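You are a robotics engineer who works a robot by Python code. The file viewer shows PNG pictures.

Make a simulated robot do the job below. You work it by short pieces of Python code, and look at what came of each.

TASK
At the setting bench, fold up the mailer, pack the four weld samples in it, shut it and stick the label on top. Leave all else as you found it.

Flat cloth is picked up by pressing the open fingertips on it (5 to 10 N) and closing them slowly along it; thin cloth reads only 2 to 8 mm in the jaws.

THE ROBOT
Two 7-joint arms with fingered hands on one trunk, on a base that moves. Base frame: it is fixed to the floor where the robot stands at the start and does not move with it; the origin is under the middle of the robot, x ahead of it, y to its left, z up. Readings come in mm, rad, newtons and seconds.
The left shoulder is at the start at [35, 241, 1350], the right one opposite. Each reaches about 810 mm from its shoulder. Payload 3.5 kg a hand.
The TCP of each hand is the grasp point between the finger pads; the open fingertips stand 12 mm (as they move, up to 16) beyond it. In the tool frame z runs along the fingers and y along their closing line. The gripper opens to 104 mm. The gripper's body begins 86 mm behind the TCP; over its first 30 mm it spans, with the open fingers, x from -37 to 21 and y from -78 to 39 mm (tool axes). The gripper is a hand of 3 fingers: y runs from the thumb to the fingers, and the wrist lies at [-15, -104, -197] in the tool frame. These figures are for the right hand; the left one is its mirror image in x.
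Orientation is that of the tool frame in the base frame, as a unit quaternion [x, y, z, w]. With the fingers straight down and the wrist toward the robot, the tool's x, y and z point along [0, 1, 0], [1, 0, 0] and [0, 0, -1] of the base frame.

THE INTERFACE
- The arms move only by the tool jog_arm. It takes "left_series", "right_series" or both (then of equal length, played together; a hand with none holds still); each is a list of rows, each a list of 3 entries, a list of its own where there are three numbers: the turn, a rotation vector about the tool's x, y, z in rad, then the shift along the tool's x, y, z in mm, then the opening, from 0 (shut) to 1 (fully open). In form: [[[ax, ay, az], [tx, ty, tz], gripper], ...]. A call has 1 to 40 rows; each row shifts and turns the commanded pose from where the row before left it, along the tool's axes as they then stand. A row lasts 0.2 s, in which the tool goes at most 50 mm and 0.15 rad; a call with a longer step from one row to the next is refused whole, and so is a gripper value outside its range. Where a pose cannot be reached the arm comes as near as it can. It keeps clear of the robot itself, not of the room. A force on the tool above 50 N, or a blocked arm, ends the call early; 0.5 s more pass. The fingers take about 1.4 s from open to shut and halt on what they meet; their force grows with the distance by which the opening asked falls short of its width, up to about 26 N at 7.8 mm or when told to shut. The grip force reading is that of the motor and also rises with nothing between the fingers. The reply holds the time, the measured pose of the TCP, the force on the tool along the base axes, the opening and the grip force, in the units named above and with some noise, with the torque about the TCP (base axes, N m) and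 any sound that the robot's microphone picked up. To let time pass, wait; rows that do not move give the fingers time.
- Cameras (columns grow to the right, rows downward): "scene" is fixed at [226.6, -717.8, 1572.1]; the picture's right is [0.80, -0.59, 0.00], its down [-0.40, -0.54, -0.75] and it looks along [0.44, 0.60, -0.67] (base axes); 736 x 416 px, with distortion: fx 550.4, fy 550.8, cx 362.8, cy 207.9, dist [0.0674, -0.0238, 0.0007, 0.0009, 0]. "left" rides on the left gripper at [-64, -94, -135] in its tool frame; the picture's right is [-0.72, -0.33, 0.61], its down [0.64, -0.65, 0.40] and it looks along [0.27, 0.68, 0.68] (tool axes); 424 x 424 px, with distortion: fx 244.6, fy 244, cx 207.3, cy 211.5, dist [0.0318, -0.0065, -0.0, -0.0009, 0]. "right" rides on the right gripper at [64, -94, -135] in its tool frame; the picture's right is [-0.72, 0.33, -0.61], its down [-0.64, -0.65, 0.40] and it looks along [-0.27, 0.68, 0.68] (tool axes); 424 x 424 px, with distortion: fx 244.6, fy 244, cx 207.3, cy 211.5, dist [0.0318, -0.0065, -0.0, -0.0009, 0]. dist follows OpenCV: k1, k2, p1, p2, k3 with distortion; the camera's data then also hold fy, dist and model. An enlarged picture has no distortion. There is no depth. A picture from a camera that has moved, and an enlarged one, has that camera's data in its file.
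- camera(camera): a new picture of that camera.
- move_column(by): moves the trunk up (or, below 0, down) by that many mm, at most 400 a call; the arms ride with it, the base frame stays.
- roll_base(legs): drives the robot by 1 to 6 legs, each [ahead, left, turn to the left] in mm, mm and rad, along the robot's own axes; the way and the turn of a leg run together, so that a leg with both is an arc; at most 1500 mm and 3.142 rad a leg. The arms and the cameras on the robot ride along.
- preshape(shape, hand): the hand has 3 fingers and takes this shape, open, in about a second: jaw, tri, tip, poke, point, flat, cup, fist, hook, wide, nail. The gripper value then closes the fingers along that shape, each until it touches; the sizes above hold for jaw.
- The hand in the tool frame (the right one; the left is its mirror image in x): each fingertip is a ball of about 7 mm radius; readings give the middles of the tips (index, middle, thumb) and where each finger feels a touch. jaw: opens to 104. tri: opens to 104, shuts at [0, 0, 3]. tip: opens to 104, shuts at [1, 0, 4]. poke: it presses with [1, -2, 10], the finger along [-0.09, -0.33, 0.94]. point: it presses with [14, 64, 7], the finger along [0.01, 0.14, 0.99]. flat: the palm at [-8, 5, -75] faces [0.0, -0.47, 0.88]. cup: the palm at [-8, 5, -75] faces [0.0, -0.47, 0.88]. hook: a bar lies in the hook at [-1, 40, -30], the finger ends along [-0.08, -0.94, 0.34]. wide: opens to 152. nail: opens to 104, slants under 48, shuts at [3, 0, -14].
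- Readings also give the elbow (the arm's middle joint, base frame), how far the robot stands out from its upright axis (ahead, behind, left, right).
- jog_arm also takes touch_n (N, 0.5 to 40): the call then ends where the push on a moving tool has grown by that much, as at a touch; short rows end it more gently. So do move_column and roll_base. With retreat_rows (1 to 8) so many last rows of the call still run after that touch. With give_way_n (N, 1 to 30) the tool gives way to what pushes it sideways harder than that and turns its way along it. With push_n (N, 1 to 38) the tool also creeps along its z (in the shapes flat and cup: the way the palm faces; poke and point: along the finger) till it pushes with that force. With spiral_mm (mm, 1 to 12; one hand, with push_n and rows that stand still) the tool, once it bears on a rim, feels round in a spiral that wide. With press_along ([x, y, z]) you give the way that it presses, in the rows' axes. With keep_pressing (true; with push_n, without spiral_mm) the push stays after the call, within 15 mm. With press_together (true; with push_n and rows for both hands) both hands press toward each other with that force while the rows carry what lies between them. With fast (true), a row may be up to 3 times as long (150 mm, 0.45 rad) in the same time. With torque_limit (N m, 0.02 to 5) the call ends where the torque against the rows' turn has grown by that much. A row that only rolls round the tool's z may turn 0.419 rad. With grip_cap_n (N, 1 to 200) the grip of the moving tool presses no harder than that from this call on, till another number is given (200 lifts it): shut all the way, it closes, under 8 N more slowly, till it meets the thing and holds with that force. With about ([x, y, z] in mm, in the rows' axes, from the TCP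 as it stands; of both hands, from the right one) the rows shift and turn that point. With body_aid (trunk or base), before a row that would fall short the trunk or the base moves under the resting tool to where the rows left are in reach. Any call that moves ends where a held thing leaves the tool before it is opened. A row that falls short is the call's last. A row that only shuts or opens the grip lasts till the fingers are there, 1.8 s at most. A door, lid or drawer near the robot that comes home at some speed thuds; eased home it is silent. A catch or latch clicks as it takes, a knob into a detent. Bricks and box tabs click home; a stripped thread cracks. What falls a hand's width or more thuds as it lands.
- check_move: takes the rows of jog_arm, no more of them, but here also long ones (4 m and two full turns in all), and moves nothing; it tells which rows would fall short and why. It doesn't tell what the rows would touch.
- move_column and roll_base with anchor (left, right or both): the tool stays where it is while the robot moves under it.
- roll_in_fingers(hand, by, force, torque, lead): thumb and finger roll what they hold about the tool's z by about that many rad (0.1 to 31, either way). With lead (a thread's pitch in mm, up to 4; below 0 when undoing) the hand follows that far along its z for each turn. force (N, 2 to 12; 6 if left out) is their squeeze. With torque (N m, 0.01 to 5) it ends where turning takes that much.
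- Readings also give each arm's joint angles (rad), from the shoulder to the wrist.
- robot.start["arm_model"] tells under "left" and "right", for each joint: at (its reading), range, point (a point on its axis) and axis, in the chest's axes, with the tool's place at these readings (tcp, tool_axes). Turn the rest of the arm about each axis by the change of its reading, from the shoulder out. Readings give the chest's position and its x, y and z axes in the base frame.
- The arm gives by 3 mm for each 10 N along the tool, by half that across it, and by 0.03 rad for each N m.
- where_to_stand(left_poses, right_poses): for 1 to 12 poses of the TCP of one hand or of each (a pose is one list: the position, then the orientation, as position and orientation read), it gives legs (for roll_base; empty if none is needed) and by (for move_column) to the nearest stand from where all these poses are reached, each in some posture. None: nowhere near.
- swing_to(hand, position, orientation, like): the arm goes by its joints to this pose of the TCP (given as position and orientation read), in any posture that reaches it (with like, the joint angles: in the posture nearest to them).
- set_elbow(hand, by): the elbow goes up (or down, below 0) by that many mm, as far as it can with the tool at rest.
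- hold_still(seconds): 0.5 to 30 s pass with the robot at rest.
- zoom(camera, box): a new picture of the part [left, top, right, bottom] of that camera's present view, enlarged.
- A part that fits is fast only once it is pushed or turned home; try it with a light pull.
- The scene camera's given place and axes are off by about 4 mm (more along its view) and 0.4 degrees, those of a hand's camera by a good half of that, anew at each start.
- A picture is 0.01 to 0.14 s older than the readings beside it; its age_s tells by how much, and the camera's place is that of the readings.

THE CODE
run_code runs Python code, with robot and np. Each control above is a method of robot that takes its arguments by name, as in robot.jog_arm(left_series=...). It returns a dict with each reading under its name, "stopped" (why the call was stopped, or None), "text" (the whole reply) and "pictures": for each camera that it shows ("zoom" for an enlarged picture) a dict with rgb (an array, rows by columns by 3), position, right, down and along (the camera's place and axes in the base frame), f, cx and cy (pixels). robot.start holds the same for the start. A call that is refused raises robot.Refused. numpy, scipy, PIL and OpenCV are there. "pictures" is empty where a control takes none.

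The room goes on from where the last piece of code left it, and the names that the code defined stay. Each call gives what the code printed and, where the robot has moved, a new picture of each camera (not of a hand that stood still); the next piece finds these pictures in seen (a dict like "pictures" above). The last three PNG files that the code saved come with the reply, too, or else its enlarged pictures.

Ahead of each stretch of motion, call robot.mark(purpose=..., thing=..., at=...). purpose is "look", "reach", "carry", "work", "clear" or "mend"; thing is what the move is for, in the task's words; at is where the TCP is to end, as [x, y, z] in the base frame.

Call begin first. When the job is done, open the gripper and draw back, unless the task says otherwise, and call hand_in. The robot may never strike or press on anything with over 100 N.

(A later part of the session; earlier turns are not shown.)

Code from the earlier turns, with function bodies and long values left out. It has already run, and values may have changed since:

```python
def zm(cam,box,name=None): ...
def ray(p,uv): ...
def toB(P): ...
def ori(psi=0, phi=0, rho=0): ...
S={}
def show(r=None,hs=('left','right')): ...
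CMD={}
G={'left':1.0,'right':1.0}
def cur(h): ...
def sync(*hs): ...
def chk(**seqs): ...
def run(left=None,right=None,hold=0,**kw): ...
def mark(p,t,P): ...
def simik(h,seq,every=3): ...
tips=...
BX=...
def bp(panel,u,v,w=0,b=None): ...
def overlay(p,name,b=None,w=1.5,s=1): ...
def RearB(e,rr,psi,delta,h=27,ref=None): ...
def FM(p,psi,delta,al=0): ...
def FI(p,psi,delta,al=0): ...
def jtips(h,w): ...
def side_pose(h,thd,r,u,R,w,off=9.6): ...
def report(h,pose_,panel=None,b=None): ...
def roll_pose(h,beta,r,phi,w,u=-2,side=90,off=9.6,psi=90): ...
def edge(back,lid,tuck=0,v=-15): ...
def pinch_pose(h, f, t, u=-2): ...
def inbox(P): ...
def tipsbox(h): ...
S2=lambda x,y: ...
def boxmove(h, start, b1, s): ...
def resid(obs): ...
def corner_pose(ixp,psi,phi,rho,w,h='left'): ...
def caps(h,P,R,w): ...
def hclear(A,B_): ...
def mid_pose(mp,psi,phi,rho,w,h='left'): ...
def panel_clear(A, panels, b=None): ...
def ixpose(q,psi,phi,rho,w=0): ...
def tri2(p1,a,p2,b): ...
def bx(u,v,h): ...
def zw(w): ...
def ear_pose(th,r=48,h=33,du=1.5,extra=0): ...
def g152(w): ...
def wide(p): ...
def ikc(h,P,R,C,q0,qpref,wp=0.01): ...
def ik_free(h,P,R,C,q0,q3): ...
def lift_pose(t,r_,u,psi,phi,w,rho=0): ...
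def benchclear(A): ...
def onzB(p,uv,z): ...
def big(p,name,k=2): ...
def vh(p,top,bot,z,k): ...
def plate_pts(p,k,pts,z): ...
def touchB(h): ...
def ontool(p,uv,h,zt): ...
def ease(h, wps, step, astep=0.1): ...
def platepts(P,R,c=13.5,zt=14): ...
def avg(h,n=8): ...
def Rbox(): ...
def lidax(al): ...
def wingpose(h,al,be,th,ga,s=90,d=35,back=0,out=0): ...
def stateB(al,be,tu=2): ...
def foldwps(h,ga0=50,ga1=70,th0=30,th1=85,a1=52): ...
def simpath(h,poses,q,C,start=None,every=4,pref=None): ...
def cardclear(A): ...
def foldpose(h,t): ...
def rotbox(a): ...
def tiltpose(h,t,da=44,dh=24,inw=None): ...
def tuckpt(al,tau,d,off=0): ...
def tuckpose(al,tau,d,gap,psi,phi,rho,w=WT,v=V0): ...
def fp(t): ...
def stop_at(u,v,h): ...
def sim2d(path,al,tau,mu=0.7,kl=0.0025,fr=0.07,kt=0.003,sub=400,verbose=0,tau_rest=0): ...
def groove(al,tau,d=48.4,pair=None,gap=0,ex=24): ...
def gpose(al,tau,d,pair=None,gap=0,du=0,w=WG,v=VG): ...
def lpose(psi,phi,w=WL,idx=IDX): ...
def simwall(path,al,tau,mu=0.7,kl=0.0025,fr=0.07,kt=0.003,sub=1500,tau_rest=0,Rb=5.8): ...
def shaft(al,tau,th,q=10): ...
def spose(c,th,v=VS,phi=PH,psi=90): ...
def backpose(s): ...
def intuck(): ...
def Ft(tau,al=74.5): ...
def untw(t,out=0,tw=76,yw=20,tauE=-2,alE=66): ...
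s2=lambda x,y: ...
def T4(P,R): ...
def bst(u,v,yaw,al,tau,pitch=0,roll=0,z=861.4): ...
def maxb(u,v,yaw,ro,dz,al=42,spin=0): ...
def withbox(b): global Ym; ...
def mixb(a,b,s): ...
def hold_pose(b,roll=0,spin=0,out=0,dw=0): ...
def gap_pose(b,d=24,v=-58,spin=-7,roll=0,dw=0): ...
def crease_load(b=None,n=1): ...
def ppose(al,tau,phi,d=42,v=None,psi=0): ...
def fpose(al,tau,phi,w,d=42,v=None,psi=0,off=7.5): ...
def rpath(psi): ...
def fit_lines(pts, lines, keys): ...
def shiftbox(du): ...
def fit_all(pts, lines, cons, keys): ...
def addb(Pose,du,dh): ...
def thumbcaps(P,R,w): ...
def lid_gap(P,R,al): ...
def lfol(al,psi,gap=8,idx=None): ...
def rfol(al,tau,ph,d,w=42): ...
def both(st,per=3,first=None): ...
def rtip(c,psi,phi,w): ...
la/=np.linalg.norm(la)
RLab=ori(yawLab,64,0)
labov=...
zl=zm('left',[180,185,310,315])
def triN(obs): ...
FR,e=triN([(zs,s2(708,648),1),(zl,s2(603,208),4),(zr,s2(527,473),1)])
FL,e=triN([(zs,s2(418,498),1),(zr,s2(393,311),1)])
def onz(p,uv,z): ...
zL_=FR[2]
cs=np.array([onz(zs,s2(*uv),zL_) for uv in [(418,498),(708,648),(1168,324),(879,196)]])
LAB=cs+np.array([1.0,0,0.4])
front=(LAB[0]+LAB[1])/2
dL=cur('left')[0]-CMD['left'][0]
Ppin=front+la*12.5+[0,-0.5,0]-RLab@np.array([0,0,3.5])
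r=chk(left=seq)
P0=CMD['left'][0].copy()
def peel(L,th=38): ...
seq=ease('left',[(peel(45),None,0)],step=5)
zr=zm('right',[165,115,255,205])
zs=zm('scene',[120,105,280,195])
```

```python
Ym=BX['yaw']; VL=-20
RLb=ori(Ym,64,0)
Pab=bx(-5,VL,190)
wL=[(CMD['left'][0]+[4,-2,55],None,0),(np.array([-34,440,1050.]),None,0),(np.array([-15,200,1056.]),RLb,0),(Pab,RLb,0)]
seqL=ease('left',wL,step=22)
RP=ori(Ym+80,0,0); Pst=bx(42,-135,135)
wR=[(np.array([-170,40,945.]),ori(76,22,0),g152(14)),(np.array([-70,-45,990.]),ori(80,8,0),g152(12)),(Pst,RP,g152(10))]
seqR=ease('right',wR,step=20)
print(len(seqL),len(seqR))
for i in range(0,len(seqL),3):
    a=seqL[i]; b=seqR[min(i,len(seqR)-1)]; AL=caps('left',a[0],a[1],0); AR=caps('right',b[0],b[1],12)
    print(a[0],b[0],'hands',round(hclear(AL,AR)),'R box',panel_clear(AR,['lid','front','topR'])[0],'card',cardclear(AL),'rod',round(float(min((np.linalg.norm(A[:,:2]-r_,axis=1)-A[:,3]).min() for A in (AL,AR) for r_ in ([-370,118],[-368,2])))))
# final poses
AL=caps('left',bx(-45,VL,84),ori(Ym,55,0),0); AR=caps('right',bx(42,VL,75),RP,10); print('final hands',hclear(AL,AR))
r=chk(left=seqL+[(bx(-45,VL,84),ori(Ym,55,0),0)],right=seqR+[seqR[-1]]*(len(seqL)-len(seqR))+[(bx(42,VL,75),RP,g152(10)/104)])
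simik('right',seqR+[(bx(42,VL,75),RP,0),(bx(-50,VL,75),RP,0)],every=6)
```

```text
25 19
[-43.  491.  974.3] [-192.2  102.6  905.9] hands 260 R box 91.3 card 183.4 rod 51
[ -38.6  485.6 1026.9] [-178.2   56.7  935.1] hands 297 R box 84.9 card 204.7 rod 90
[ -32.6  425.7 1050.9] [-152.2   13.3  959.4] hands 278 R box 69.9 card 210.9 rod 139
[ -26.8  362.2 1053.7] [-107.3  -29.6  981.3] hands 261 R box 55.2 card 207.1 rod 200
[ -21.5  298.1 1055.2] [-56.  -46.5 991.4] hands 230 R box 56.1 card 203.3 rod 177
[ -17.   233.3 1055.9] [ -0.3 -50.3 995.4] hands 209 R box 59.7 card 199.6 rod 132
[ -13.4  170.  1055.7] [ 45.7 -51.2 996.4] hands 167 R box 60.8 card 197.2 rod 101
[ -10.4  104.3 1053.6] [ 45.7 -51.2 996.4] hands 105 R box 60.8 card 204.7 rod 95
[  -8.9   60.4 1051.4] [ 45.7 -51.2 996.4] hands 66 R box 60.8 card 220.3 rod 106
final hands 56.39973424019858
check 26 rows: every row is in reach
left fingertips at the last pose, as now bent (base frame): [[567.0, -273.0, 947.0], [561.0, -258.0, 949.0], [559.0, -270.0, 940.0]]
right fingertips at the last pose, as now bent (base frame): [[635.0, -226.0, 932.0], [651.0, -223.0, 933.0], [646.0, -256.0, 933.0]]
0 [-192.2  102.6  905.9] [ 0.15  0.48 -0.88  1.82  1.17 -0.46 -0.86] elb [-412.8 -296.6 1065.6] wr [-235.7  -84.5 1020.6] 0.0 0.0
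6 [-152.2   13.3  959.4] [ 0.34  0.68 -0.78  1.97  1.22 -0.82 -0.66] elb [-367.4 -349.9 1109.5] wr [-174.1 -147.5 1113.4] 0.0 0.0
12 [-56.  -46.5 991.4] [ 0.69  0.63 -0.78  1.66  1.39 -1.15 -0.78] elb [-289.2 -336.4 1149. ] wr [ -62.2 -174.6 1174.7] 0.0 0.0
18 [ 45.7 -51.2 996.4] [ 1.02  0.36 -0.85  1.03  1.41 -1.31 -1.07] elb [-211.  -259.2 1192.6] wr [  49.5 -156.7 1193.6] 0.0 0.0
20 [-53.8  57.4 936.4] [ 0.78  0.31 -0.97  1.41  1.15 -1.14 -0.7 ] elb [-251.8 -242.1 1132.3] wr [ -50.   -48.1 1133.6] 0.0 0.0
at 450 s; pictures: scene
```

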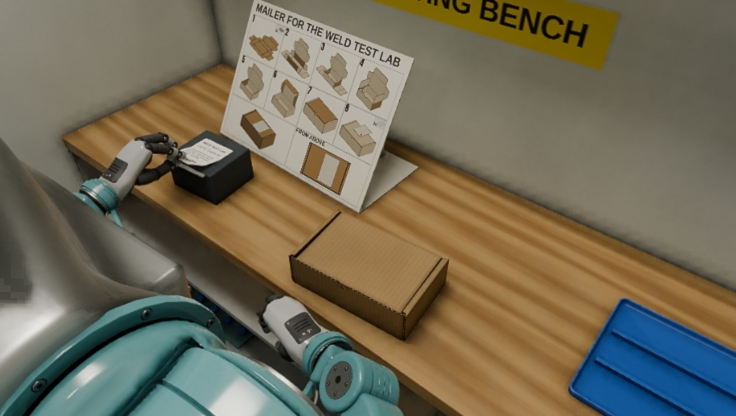

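```python
wL=[(CMD['left'][0]+[10,-1,72],None,0),(np.array([-28,440,1054.]),None,0),(np.array([-15,200,1056.]),RLb,0),(Pab,RLb,0)]
seqL=ease('left',wL,step=21)
mark('carry','label',Pab); run(left=seqL,right=seqR,hold=3)
show()
pr=robot.camera(camera='right')['pictures']['right']; pl=robot.camera(camera='left')['pictures']['left']
TL=[bx(u,VL+v,64.5) for u,v in [(-56,37.7),(-56,-37.7),(58.5,-37.7),(58.5,37.7)]]
labov(pr,'r.png',TL); labov(pl,'l.png',TL)
zs=zm('scene',[250,130,490,266+0]); labov(zs,'zs.png',TL,g=1)
```

```text
t 455.8 stopped: None
left P [  -9.    59.5 1051.4] z [ 0.9   0.06 -0.44] y [0.44 0.03 0.9 ] F [-0.3 -0.1  0.5] T [-0.01  0.01 -0.03] w 0.1 g 11.9
   elbow [-267.5  329.  1117.4] q [ 0.8   0.16 -1.67  1.57 -1.01 -1.62  1.76]
right P [ 46.1 -48.8 998.2] z [ 0.  0. -1.] y [0.11 0.99 0.  ] F [1.  0.4 0.1] T [-0.02  0.02  0.03] w 12.4 g 0.0
   elbow [-213.5 -256.4 1191. ] q [ 1.02  0.36 -0.85  1.03  1.41 -1.3  -1.06]
   > left_mean force: [-0.4, -0.14, -0.14]
   > left_touch: [[-5.9, 1.3, 3.8], [12.1, 0.4, 2.5], [0.3, 0.0, 3.1]]
   > right_mean force: [-0.05, 0.05, -0.43]
   > left joints allow a turn about the tool's z of: [5.061, -1.047]
   > right joints allow a turn about the tool's z of: [3.142, -0.349]
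at 456 s; pictures: scene, right, left, r.png, l.png, zs.png
```

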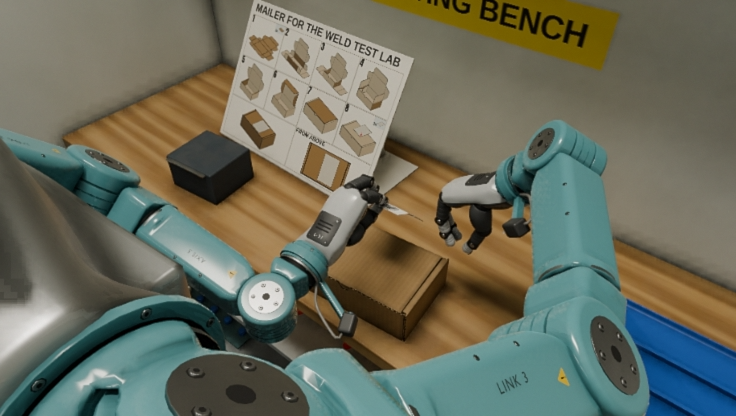

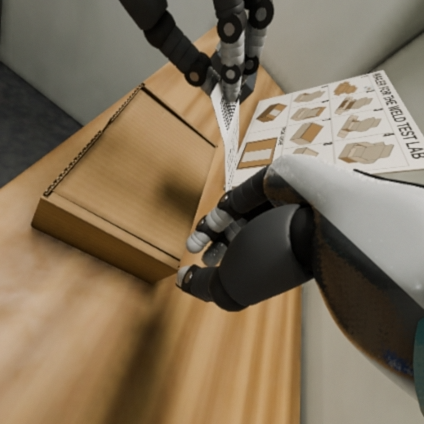

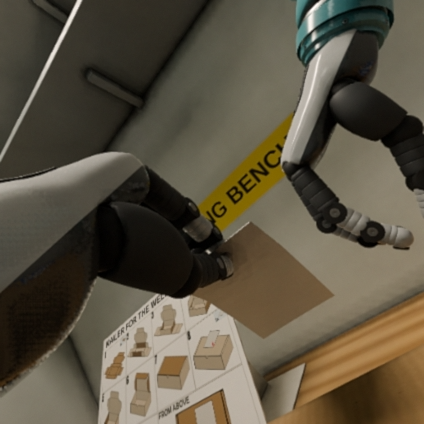

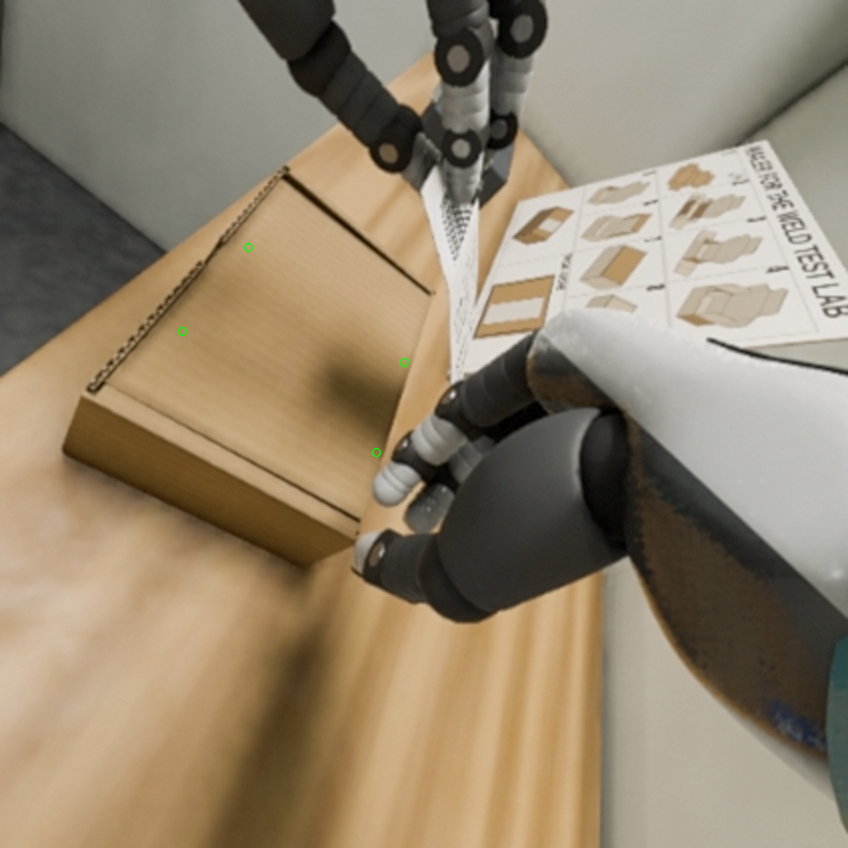

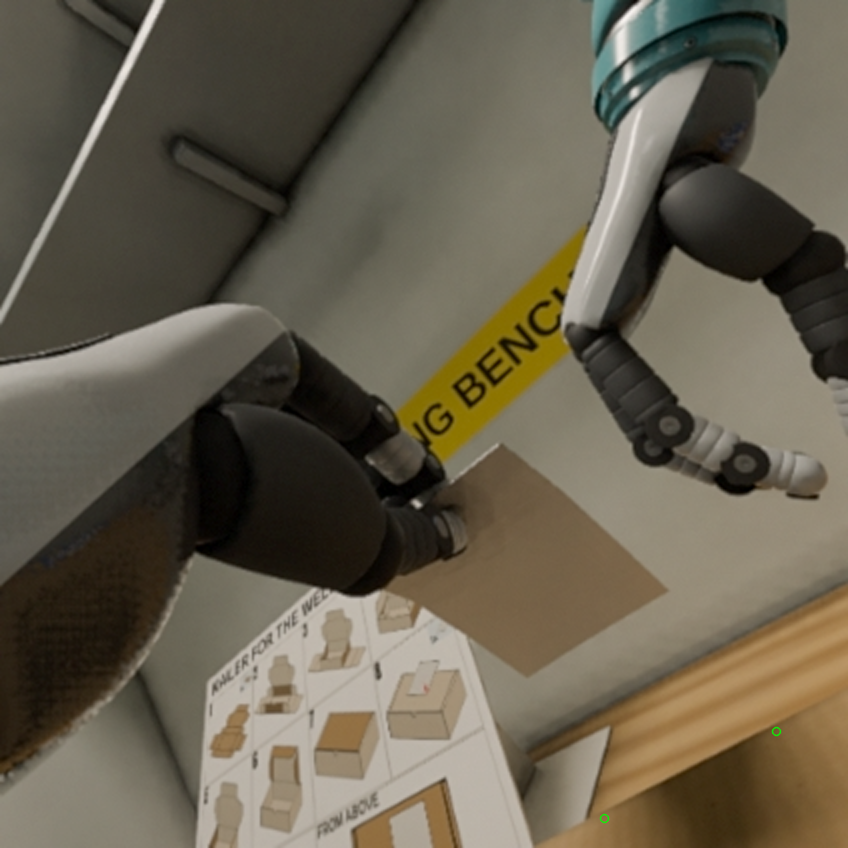

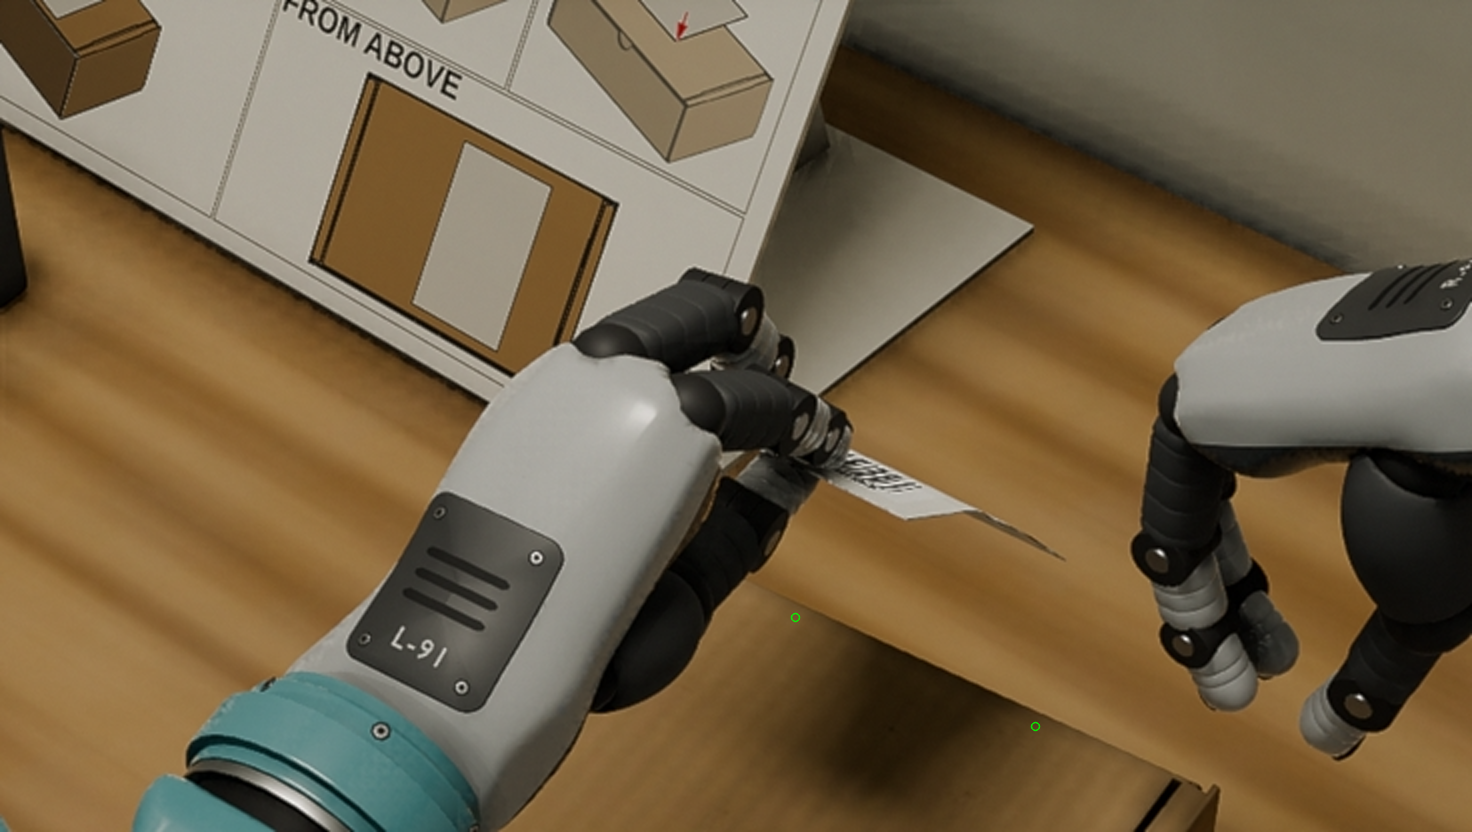

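```python
pts=[(pr,s2(79,391),'sideR',(-68,-172,-1.5)),(pr,s2(286,166),'sideL',(-68,172,-1.5)),(pr,s2(62,452),'sideR',(-68,-106.5,-1.5)),(pr,s2(305,566),'sideR',(68,-106.5,-1.5)),(pr,s2(435,291),'sideL',(68,172,-1.5)),
     (pr,s2(203,263),'front',(-129.5,-11,0)),(pr,s2(220,245),'front',(-129.5,11,0))]
Bk=dict(BX); fit_all(pts,[],[],['u','v','yaw']); Br=dict(BX); BX.update(Bk)
fit_all([(zs,s2(1218,788),'sideR',(68,-172,-1.5))],[],[],['u','v']); BX.update(Bk)
BX.update(u=(Bk['u']+Br['u'])/2,v=(Bk['v']+Br['v'])/2,yaw=(Bk['yaw']+Br['yaw'])/2); Ym=BX['yaw']; print(BX['u'],BX['v'],BX['yaw'])
A_,e=triN([(pl,s2(668,590),3),(zs,s2(1065,559),1)]); print('far right',inbox(A_),e)
N_,e=triN([(pl,s2(500,443),3),(zs,s2(905,519),1)]); print('near right',inbox(N_),e,np.linalg.norm(A_-N_))
a,d=ray(pl,s2(528,677)); ts=np.linspace(150,400,2501); X=np.array([toB(a+t*d) for t in ts]); i=np.argmin(np.abs(np.linalg.norm(X-A_,axis=1)-75.4)+0.05*np.abs(X[:,2]-A_[2])); 
for j in np.where(np.abs(np.linalg.norm(X-A_,axis=1)-75.4)<0.04)[0]: print('far left',inbox(X[j]))
tipsbox('left')
```

```text
{'u': -6.3, 'v': 80.2, 'yaw': 3.7} rms 1.06 max 2.14
{'u': -7.6, 'v': 81.9} rms 0.0 max 0.0
-5.766289214466182 80.45004598316578 3.772843819148431
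far right [ 66.5 -59.1 119.2] [0.5, 1.5]
near right [-15.6 -56.8 195.1] [0.4, 1.3] 111.77595308661006
far left [ 11.1  -9.1 130.5]
far left [ 11.2  -9.  130.5]
far left [ 71.4  16.1 118.7]
far left [ 71.5  16.2 118.6]
left tips tool [[-6.0, 5.4, 4.4], [11.2, 5.5, 3.2], [-0.1, -5.0, 2.5]]  box [[1.8, -26.7, 192.9], [0.7, -9.5, 193.5], [-4.5, -20.8, 184.4]]
   touch box [[-0.6, -26.6, 189.5], [-2.2, -8.6, 189.2], [-1.8, -20.4, 188.6]]
at 456 s; pictures: none, as the robot has not moved
```

```python
dL=cur('left')[0]-CMD['left'][0]; print(dL)
def lp(u,h,phi,v=VL+0.5,psi=1.5):
    R=ori(Ym+psi,phi,0); return bx(u,v,h)-R@np.array([0,0,3.3])-dL,R,0
wL=[lp(-10,150,64),lp(-13.5,133,64),lp(-24.5,118,62),lp(-33.5,101,59),lp(-38.5,85,56)]
seqL=ease('left',wL,step=9)
A=caps('left',*seqL[-1][:2],0); print(len(seqL),panel_clear(A,['lid','front']),benchclear(A))
r=chk(left=seqL)
if 'every row' in r['text']:
    mark('carry','label',seqL[-1][0]); run(left=seqL,hold=2)
    show(hs=('left',)); tipsbox('left')
    TL=[bx(u,VL+v,64.) for u,v in [(-56,37.7),(-56,-37.7),(58.5,-37.7),(58.5,37.7)]]
    zr=zm('right',[20,70,240,290]); labov(zr,'r.png',TL)
    zs=zm('scene',[300,210,480,312]); labov(zs,'zs.png',TL,g=1)
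```

```text
[-0.1 -0.9 -0. ]
15 (4.1, 'lid') 68.7
check 15 rows: every row is in reach
left fingertips at the last pose, as now bent (base frame): [[571.0, -271.0, 950.0], [564.0, -255.0, 952.0], [563.0, -268.0, 943.0]]
t 459.3 stopped: None
left P [-45.5  61.4 948.7] z [ 0.83  0.08 -0.56] y [0.55 0.05 0.83] F [ 1.1  1.6 -0.1] T [0.02 0.   0.04] w 0.1 g 12.1
   elbow [-307.3  305.5 1085.2] q [ 0.64  0.09 -1.71  1.35 -1.01 -1.59  1.91]
   > left_mean force: [0.38, 1.18, -0.09]
   > left_touch: [[-6.9, 0.0, 3.6], [11.9, 0.9, 2.6], [-0.5, 0.1, 3.7]]
   > right_mean force: [-0.15, -0.18, 0.23]
   > left joints allow a turn about the tool's z of: [5.236, -0.698]
left tips tool [[-6.7, 4.5, 4.0], [11.2, 5.5, 3.2], [-0.1, -5.0, 2.5]]  box [[-34.9, -22.9, 88.8], [-35.5, -5.0, 90.1], [-41.6, -16.5, 81.8]]
   touch box [[-37.7, -23.2, 85.3], [-38.5, -4.4, 86.6], [-37.7, -16.8, 85.3]]
at 459 s; pictures: scene, left, r.png, zs.png
```

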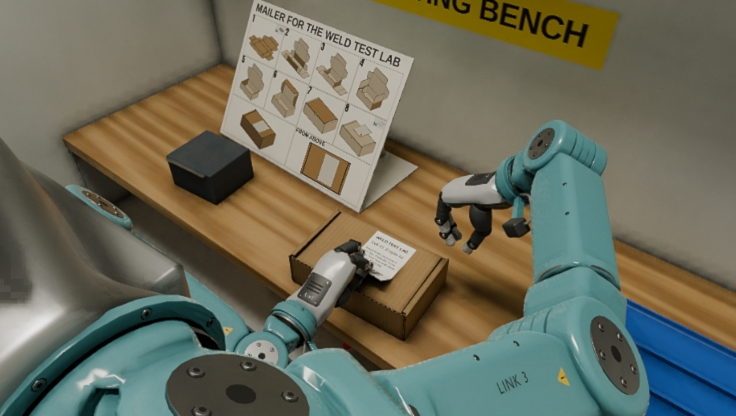

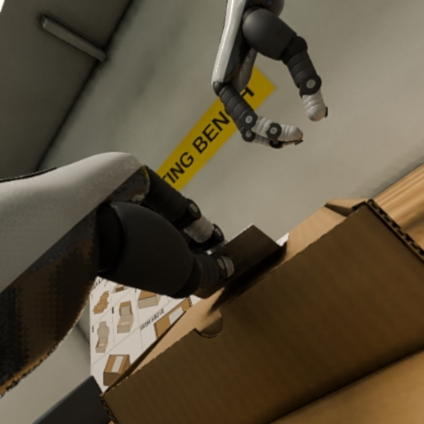

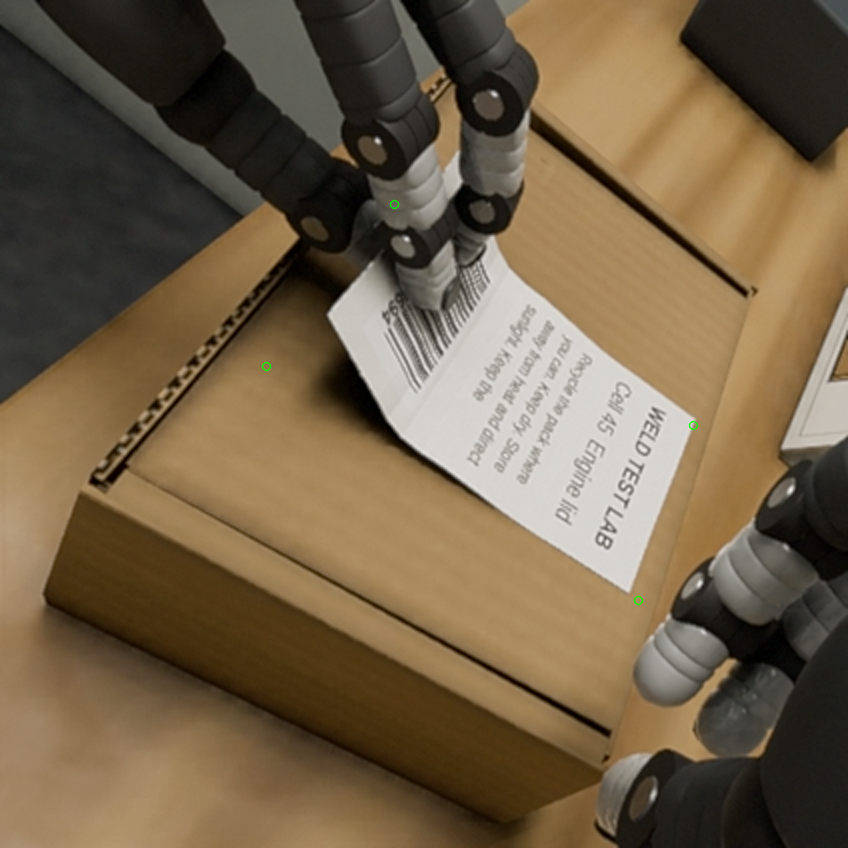

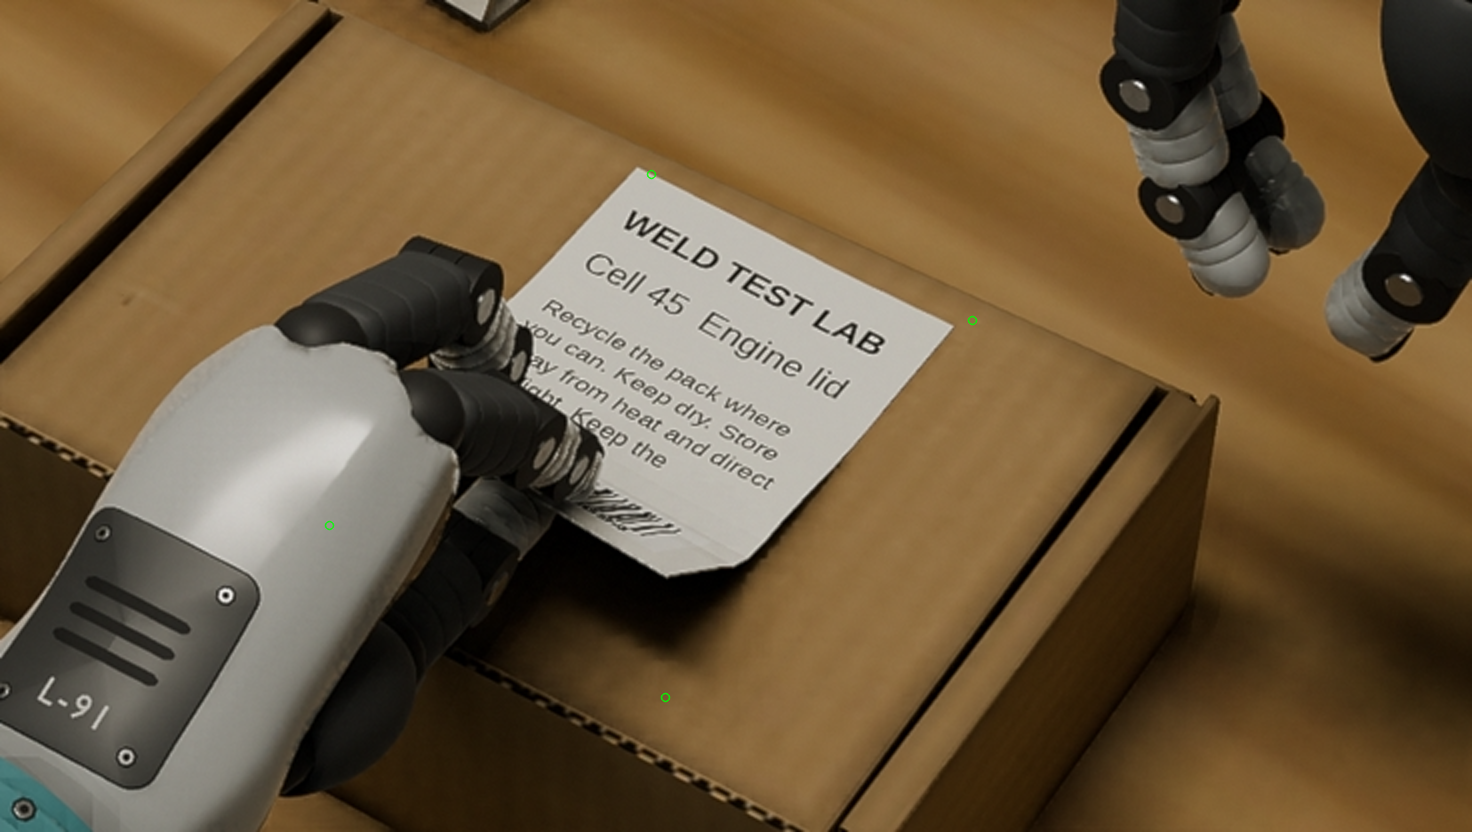

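```python
for nm,p,uv in [('far left',zr,(696,421)),('far right',zr,(629,591)),('far left s',zs,(637,167)),('far right s',zs,(953,326)),('lid back right',zr,(609,737)),('lid back right s',zs,(1157,387)),('lid back left s',zs,(337,15)),('lid front right',zr,(129,467))]:
    print(nm,inbox(onz(p,s2(*uv),861.4+64.)))
dR=cur('right')[0]-CMD['right'][0]; print(dR)
RP=ori(Ym+84,2,0); VW=-17.5
Pdn=bx(42,VW,64.3+11.5+3)
wR=[(bx(42,-55,112)-dR,RP,g152(24)),(Pdn-dR,RP,g152(26))]
seqR=ease('right',wR,step=14)
print(min(hclear(caps('right',P,R,26),caps('left',*cur('left'),0)) for P,R,g in seqR))
r=chk(right=seqR)
if 'every row' in r['text']:
    mark('reach','label',Pdn); run(right=seqR)
    mark('work','label',Pdn-[0,0,4])
    run(right=[(*CMD['right'],G['right'])]*4,push_n=5,keep_pressing=True); sync('right')
    show(); tipsbox('right')
    zs=zm('scene',[300,200,480,302]); labov(zs,'zs.png',TL,g=1)
```

```text
far left [58.9 20.2 64. ]
far right [ 55.1 -56.8  64. ]
far left s [58.7 21.2 64. ]
far right s [ 55.1 -55.3  64. ]
lid back right [  62.8 -101.1   64. ]
lid back right s [ 62.8 -96.7  64. ]
lid back left s [62.7 99.6 64. ]
lid front right [-64.8 -99.9  64. ]
[0.5 2.5 1.8]
55.60992047555031
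check 12 rows: every row is in reach
right fingertips at the last pose, as now bent (base frame): [[634.0, -230.0, 935.0], [650.0, -226.0, 935.0], [646.0, -254.0, 935.0]]
t 463.2 stopped: None
left P [-45.8  60.3 947.8] z [ 0.83  0.08 -0.56] y [0.55 0.05 0.83] F [ 0.1 -0.7 -0.4] T [-0.01 -0.03  0.  ] w 0.1 g 12.0
   elbow [-305.1  305.  1086.7] q [ 0.64  0.09 -1.71  1.34 -1.01 -1.59  1.91]
right P [ 37.9  62.2 938.4] z [-0.    0.03 -1.  ] y [0.04 1.   0.03] F [0.6 0.5 4.5] T [-0.09 -0.    0.01] w 24.9 g 0.1
   elbow [-203.4 -161.7 1189.3] q [ 1.03  0.03 -0.88  0.65  1.36 -1.15 -1.23]
   > left_mean force: [0.5, 0.37, 0.21]
   > left_touch: [[-6.8, 0.0, 4.5], [12.7, 1.4, 3.1], [-0.9, -0.1, 2.9]]
   > right_mean force: [-0.16, -0.07, 4.3]
   > right_still pressing with: 5
   > right_touch: [-, -, [4.3, -24.5, 12.6]]
   > right joints allow a turn about the tool's z of: [2.618, 0.0]
right tips tool [[5.9, 19.3, 3.7], [-11.0, 18.9, 3.9], [-0.6, -20.2, 2.7]]  box [[38.4, -1.2, 74.0], [55.2, -3.3, 73.7], [40.9, -41.1, 73.6]]
   touch box [None, None, [35.6, -44.6, 63.6]]
at 463 s; pictures: scene, right, zs.png
```

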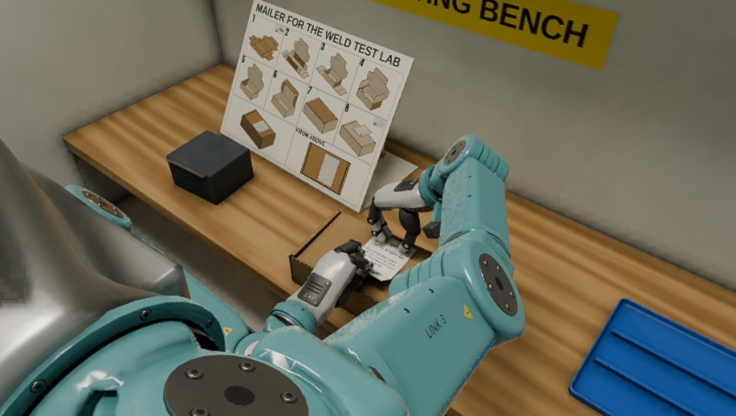

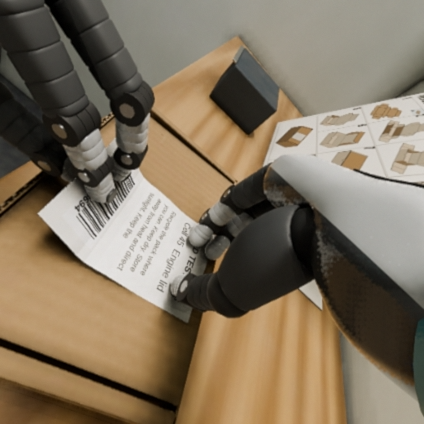

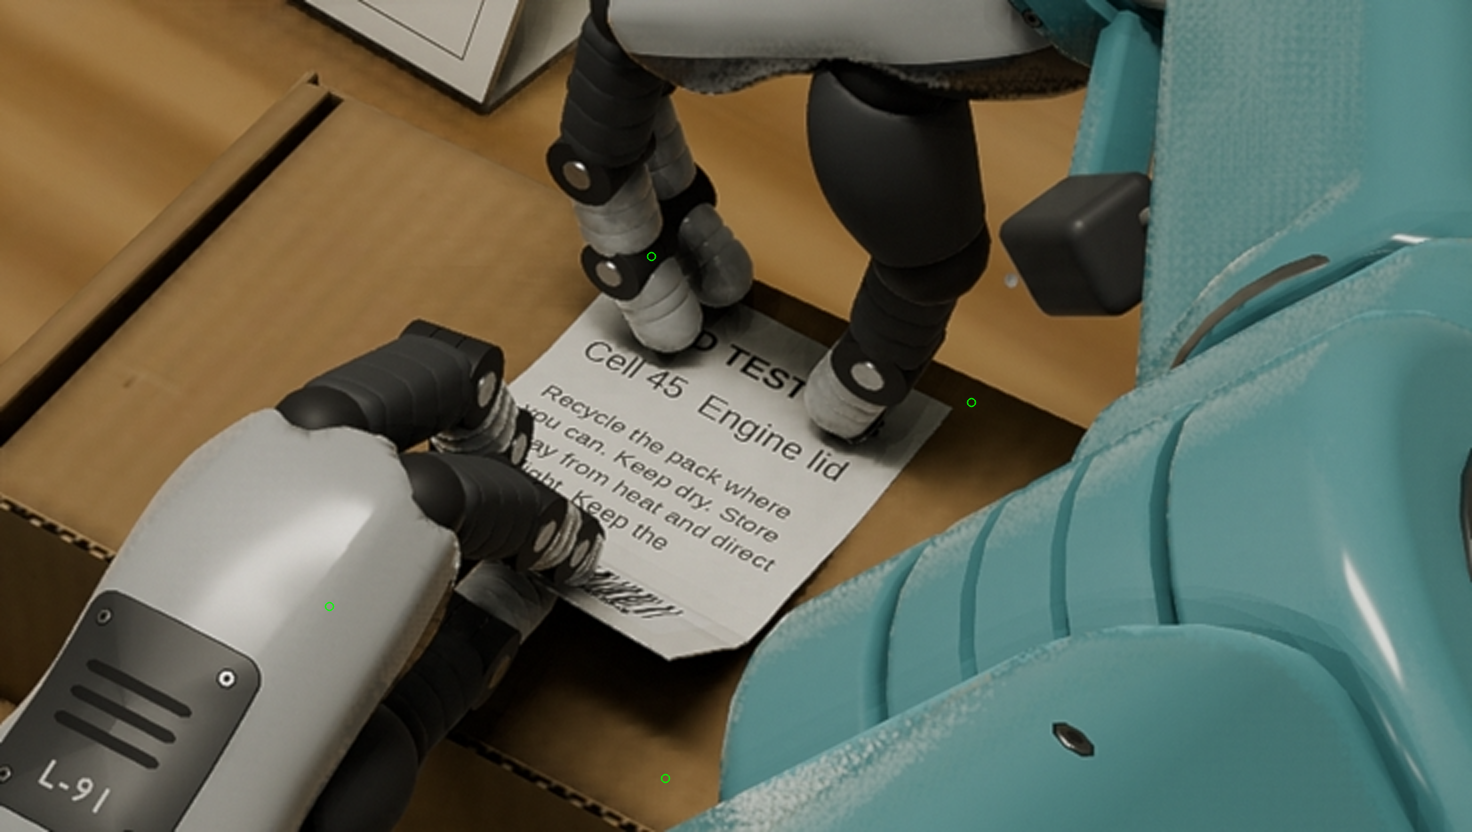

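```python
P0,R0c=CMD['left']
o1=[(P0+[0,0,1.5],R0c,7/152.),(P0+[0,0,3.5],R0c,13/152.),(P0+[0,0,3.5],R0c,13/152.)]
sv=(CMD['left'],G['left']); CMD['left']=o1[-1][:2]; G['left']=o1[-1][2]
o2=ease('left',[(P0+[-24,-1.5,5],None,g152(16)),(P0+[-36,60,34],ori(0,50,0),g152(50)),(np.array([-85,250,1030.]),ori(-5,36,0),g152(104))],step=18)
CMD['left'],G['left']=sv; seqL=o1+o2
AR=caps('right',*cur('right'),26)
for P,R,g in seqL[::2]:
    A=caps('left',P,R,g*152); print(P,round(g*152),panel_clear(A,['lid','front','topL'])[0],round(hclear(A,AR)),'rod',round(float((np.linalg.norm(A[:,:2]-[-370,118],axis=1)-A[:,3]).min())))
r=chk(left=seqL)
if 'every row' in r['text']:
    mark('clear','label',seqL[-1][0]); run(left=seqL)
    show()
    zs=zm('scene',[300,200,480,302]); labov(zs,'zs.png',TL,g=1)
    pr=robot.camera(camera='right')['pictures']['right']; labov(pr,'r.png',TL)
```

```text
[-45.5  59.1 949.7] 7 3.9 56 rod 79
[-45.5  59.1 951.7] 13 4.4 54 rod 79
[-67.5  57.7 952.9] 16 7.8 73 rod 62
[-77.1  75.2 962.8] 31 18.9 75 rod 40
[-81.3 115.6 980.7] 48 31.0 71 rod 30
[-82.9 148.5 994.3] 62 42.1 79 rod 46
[ -84.   181.8 1007.1] 76 53.4 98 rod 74
[ -84.7  213.5 1018.3] 89 72.6 121 rod 105
[ -85.   243.5 1028. ] 101 97.8 146 rod 123
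check 18 rows: every row is in reach
left fingertips at the last pose, as now bent (base frame): [[479.0, -101.0, 1029.0], [476.0, -83.0, 1031.0], [470.0, -96.0, 1025.0]]
t 467.6 stopped: None
left P [ -86.4  250.3 1028.8] z [ 0.59 -0.05 -0.81] y [ 0.81 -0.07  0.59] F [-0.7 -0.3 -0.1] T [ 0.01 -0.01  0.02] w 97.7 g 0.0
   elbow [-343.   541.6 1208.6] q [ 0.87  1.   -1.68  2.32 -0.57 -1.28  1.72]
right P [ 36.9  62.8 920.8] z [-0.    0.04 -1.  ] y [0.04 1.   0.04] F [0. 0. 1.] T [-0.04  0.02 -0.01] w 26.0 g 0.0
   elbow [-199.3 -149.2 1189.8] q [ 1.03 -0.01 -0.87  0.55  1.37 -1.12 -1.31]
   > right_still pressing with: 5
   > left joints allow a turn about the tool's z of: [1.571, -1.745]
at 469 s; pictures: scene, right, left, zs.png, r.png
```

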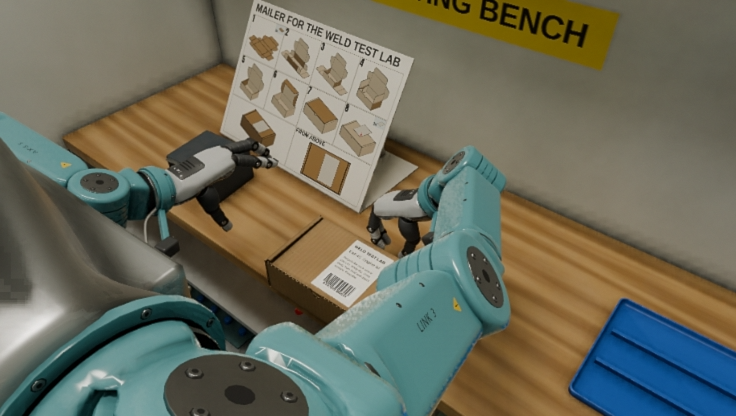

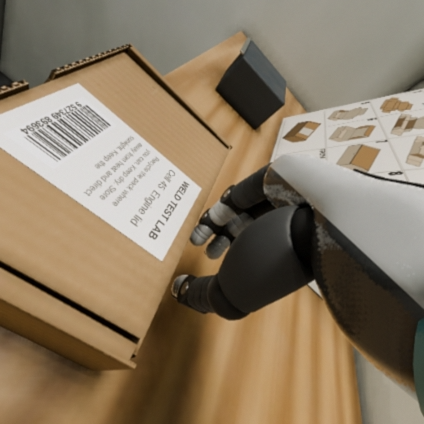

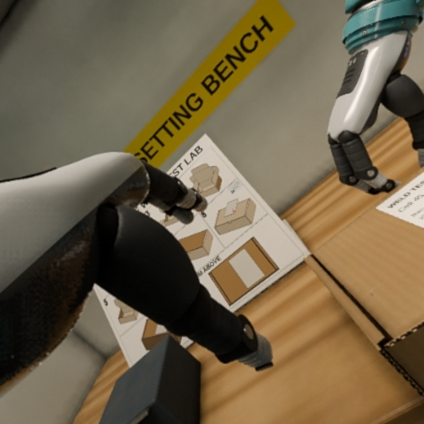

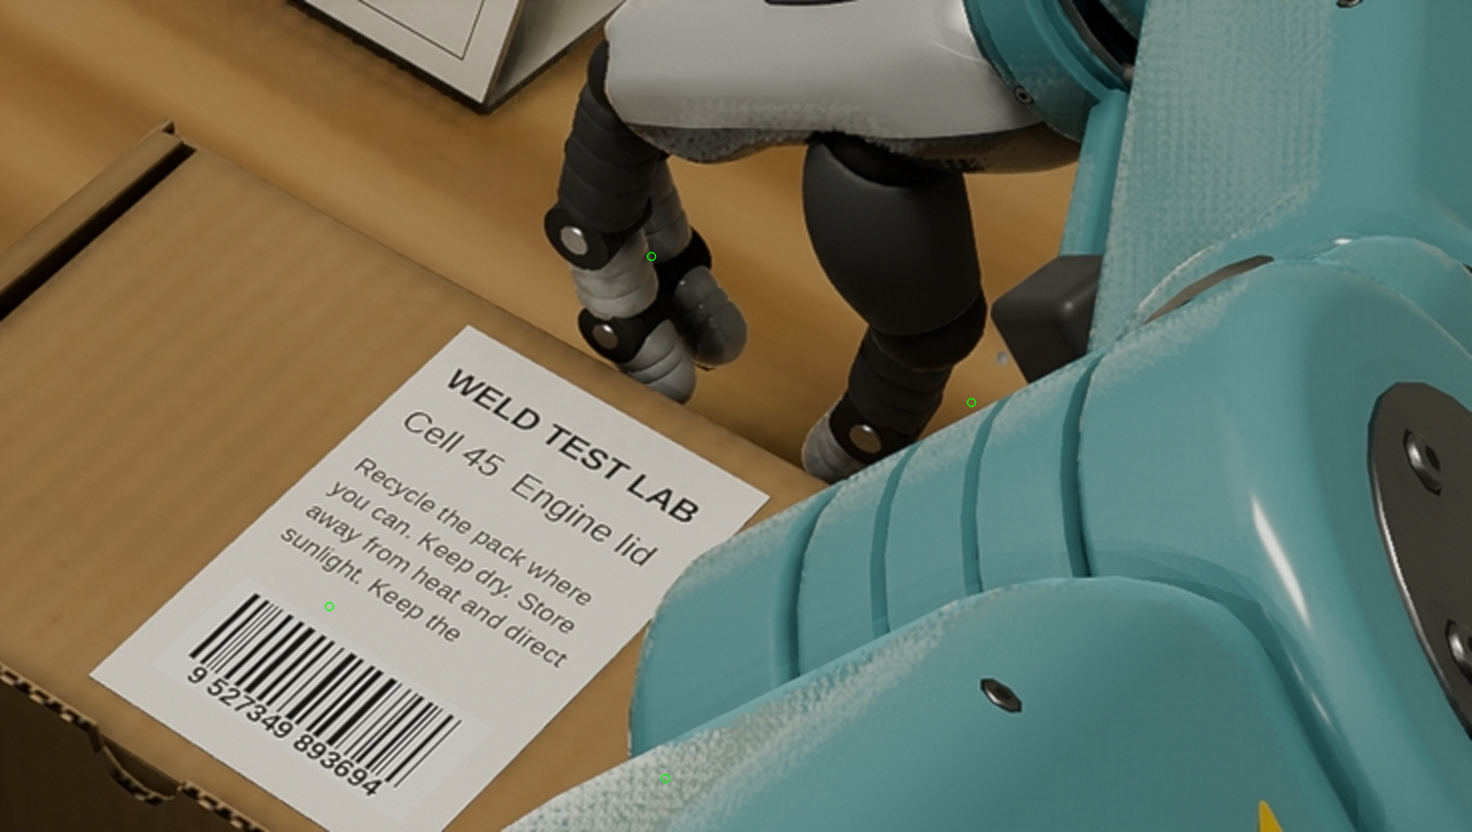

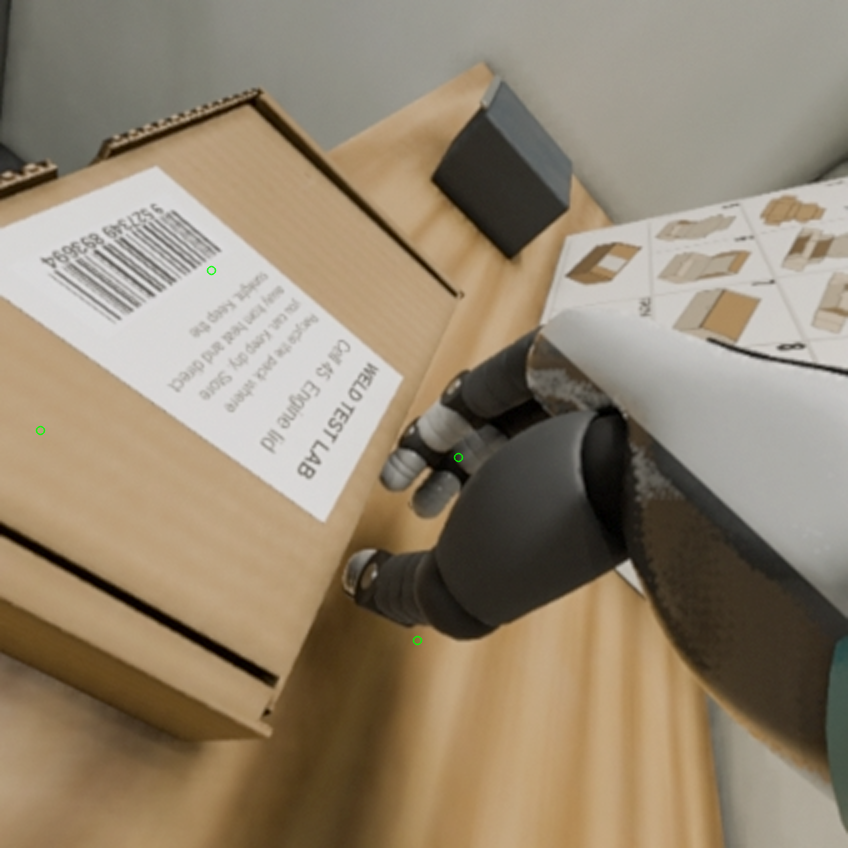

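```python
pl=robot.camera(camera='left')['pictures']['left']
pts=[(pr,s2(271,737),'sideR',(68,-172,-1.5)),(pr,s2(464,294),'sideL',(68,172,-1.5)),(pr,s2(260,89),'sideL',(-68,172,-1.5)),(pr,s2(104,142),'front',(-129.5,11,-1.5)),(pr,s2(52,161),'front',(-129.5,-11,-1.5)),(zs,s2(170,123),'sideL',(68,172,-1.5))]
res=fit_all(pts,[],[],['u','v','yaw']); print(res.round(1)); Ym=BX['yaw']
for nm,a,b in [('far left',(403,377),(469,325)),('far right',(326,521),(770,497)),('near left',(158,167),(90,676))]:
    X,e=triN([(pr,s2(*a),2),(zs,s2(*b),1)]); print(nm,inbox(X),e)
for c in [(-68,-108),(-68,108),(68,108),(68,-108)]: print(c,bp('floor',*c,-1.5))
tipsbox('right'); print(S['r']['text'])
```

```text
{'u': -43.5, 'v': 98.4, 'yaw': -0.2} rms 0.71 max 1.65
[-0.6 -0.7 -0.4 -1.  -0.2 -0.2 -0.4 -0.7 -0.8  0.3  0.3 -0.   0.8  0.3 -0.5 -0.8  1.7  1.1]
far left [58.7 23.2 61.2] [0.1, 0.1]
far right [ 58.2 -52.6  58.9] [0.4, 0.8]
near left [-57.1  23.6  59.4] [0.1, 0.2]
(-68, -108) [-111.9   -9.4  859.9]
(-68, 108) [-111.1  206.6  859.9]
(68, 108) [ 24.9 206.1 859.9]
(68, -108) [ 24.1  -9.9 859.9]
right tips tool [[5.9, 19.3, 3.7], [-11.0, 18.9, 3.9], [-0.1, -20.8, 3.4]]  box [[75.3, -15.7, 56.4], [92.1, -16.6, 56.2], [80.0, -55.9, 55.2]]
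time_s: 467.6
left_position: [470.5, -95.8, 1028.8]
left_orientation: [0.605, 0.733, 0.239, 0.196]
left_wrist_force: [-0.6, -0.5, -0.1]
left_wrist_torque: [0.01, -0.01, 0.02]
left_gripper_width: 97.7
left_grip_force: 0.0
left_shape: wide
left_fingertips: [[-5.8, 58.4, 2.7], [10.6, 58.9, 4.8], [0.0, -58.8, 0.5]]
left_joint angles: [0.867, 0.998, -1.681, 2.318, -0.574, -1.279, 1.724]
left_elbow: [142.8, 112.3, 1208.6]
right_position: [641.2, -241.5, 920.8]
right_orientation: [-0.123, 0.992, 0.018, -0.004]
right_wrist_force: [0.0, 0.0, 1.0]
right_still pressing with: 5
right_wrist_torque: [-0.04, 0.01, -0.01]
right_gripper_width: 26.0
right_grip_force: 0.0
right_shape: wide
right_fingertips: [[5.9, 19.3, 3.7], [-11.0, 18.9, 3.9], [-0.1, -20.8, 3.4]]
right_joint angles: [1.031, -0.007, -0.869, 0.545, 1.374, -1.124, -1.311]
right_elbow: [473.5, -511.0, 1189.8]
left joints allow a turn about the tool's z of: [1.571, -1.745]
trunk travel left (down, up): [-435.0, 319.0]
robot x, y, heading: [117.8, -393.6, 0.303]
stands out: [595.0, 240.0, 542.0, 305.0]
chest position: [136.9, -388.5, 1340.8]
chest axes: [[0.9531, 0.2992, -0.045], [-0.2995, 0.9541, 0.0], [0.0429, 0.0135, 0.999]]
at 471 s; pictures: none, as the robot has not moved
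```

```python
sync('right'); RP=ori(Ym+88,0,0)
wR=[(bx(85,-34,84),None,None),(bx(50,-30,97),RP,None),(bx(-75,-20,95),RP,None),(bx(-99,-18,76),RP,None),(bx(-99,-18,48),RP,None)]
s1=ease('right',wR,step=17)
sv=CMD['right']; CMD['right']=s1[-1][:2]; s2_=ease('right',[(bx(-53,-18,48),RP,None)],step=8); CMD['right']=sv
AL=caps('left',*cur('left'),104)
print([panel_clear(caps('right',P,R,26),['lid','front','back'])[0] for P,R,g in s1]); print(min(hclear(caps('right',P,R,26),AL) for P,R,g in s1))
r=chk(right=s1+s2_)
if 'every row' in r['text']:
    mark('mend','mailer',s2_[-1][0]); run(right=s1+s2_)
    show(hs=('right',)); shiftbox(35); tipsbox('right')
    pr=robot.camera(camera='right')['pictures']['right']; pl=robot.camera(camera='left')['pictures']['left']
    overlay(pr,'ov_r.png',s=2)
    zs=zm('scene',[270,200,470,313]); big(zs,'zs.png',2)
```

```text
[2.4, 9.4, 15.8, 20.1, 21.6, 21.7, 21.7, 21.7, 21.7, 21.5, 21.2, 20.9, 19.7, 17.2, 12.5, 9.8, 9.4]
112.85535096751823
check 25 rows: every row is in reach
right fingertips at the last pose, as now bent (base frame): [[499.0, -244.0, 905.0], [515.0, -240.0, 905.0], [514.0, -282.0, 906.0]]
t 478.4 stopped: None
right P [-95.8  80.9 908.1] z [ 0. -0. -1.] y [ 0.04  1.   -0.  ] F [-1.7  0.2  1.5] T [ 0.05 -0.02  0.08] w 26.8 g 0.0
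   elbow [-266.4 -235.6 1115.4] q [ 0.71  0.29 -1.04  1.46  1.1  -1.09 -0.7 ]
   > right_touch: [-, [-17.5, 36.3, -10.2], -]
   > right joints allow a turn about the tool's z of: [1.745, -1.396]
right tips tool [[5.9, 19.3, 3.7], [-11.1, 19.4, 4.3], [-0.1, -20.8, 3.4]]  box [[-92.5, 1.9, 43.0], [-75.5, 1.4, 42.4], [-87.8, -38.4, 43.3]]
   touch box [None, [-68.6, 18.1, 56.9], None]
at 479 s; pictures: scene, right, ov_r.png, zs.png
```

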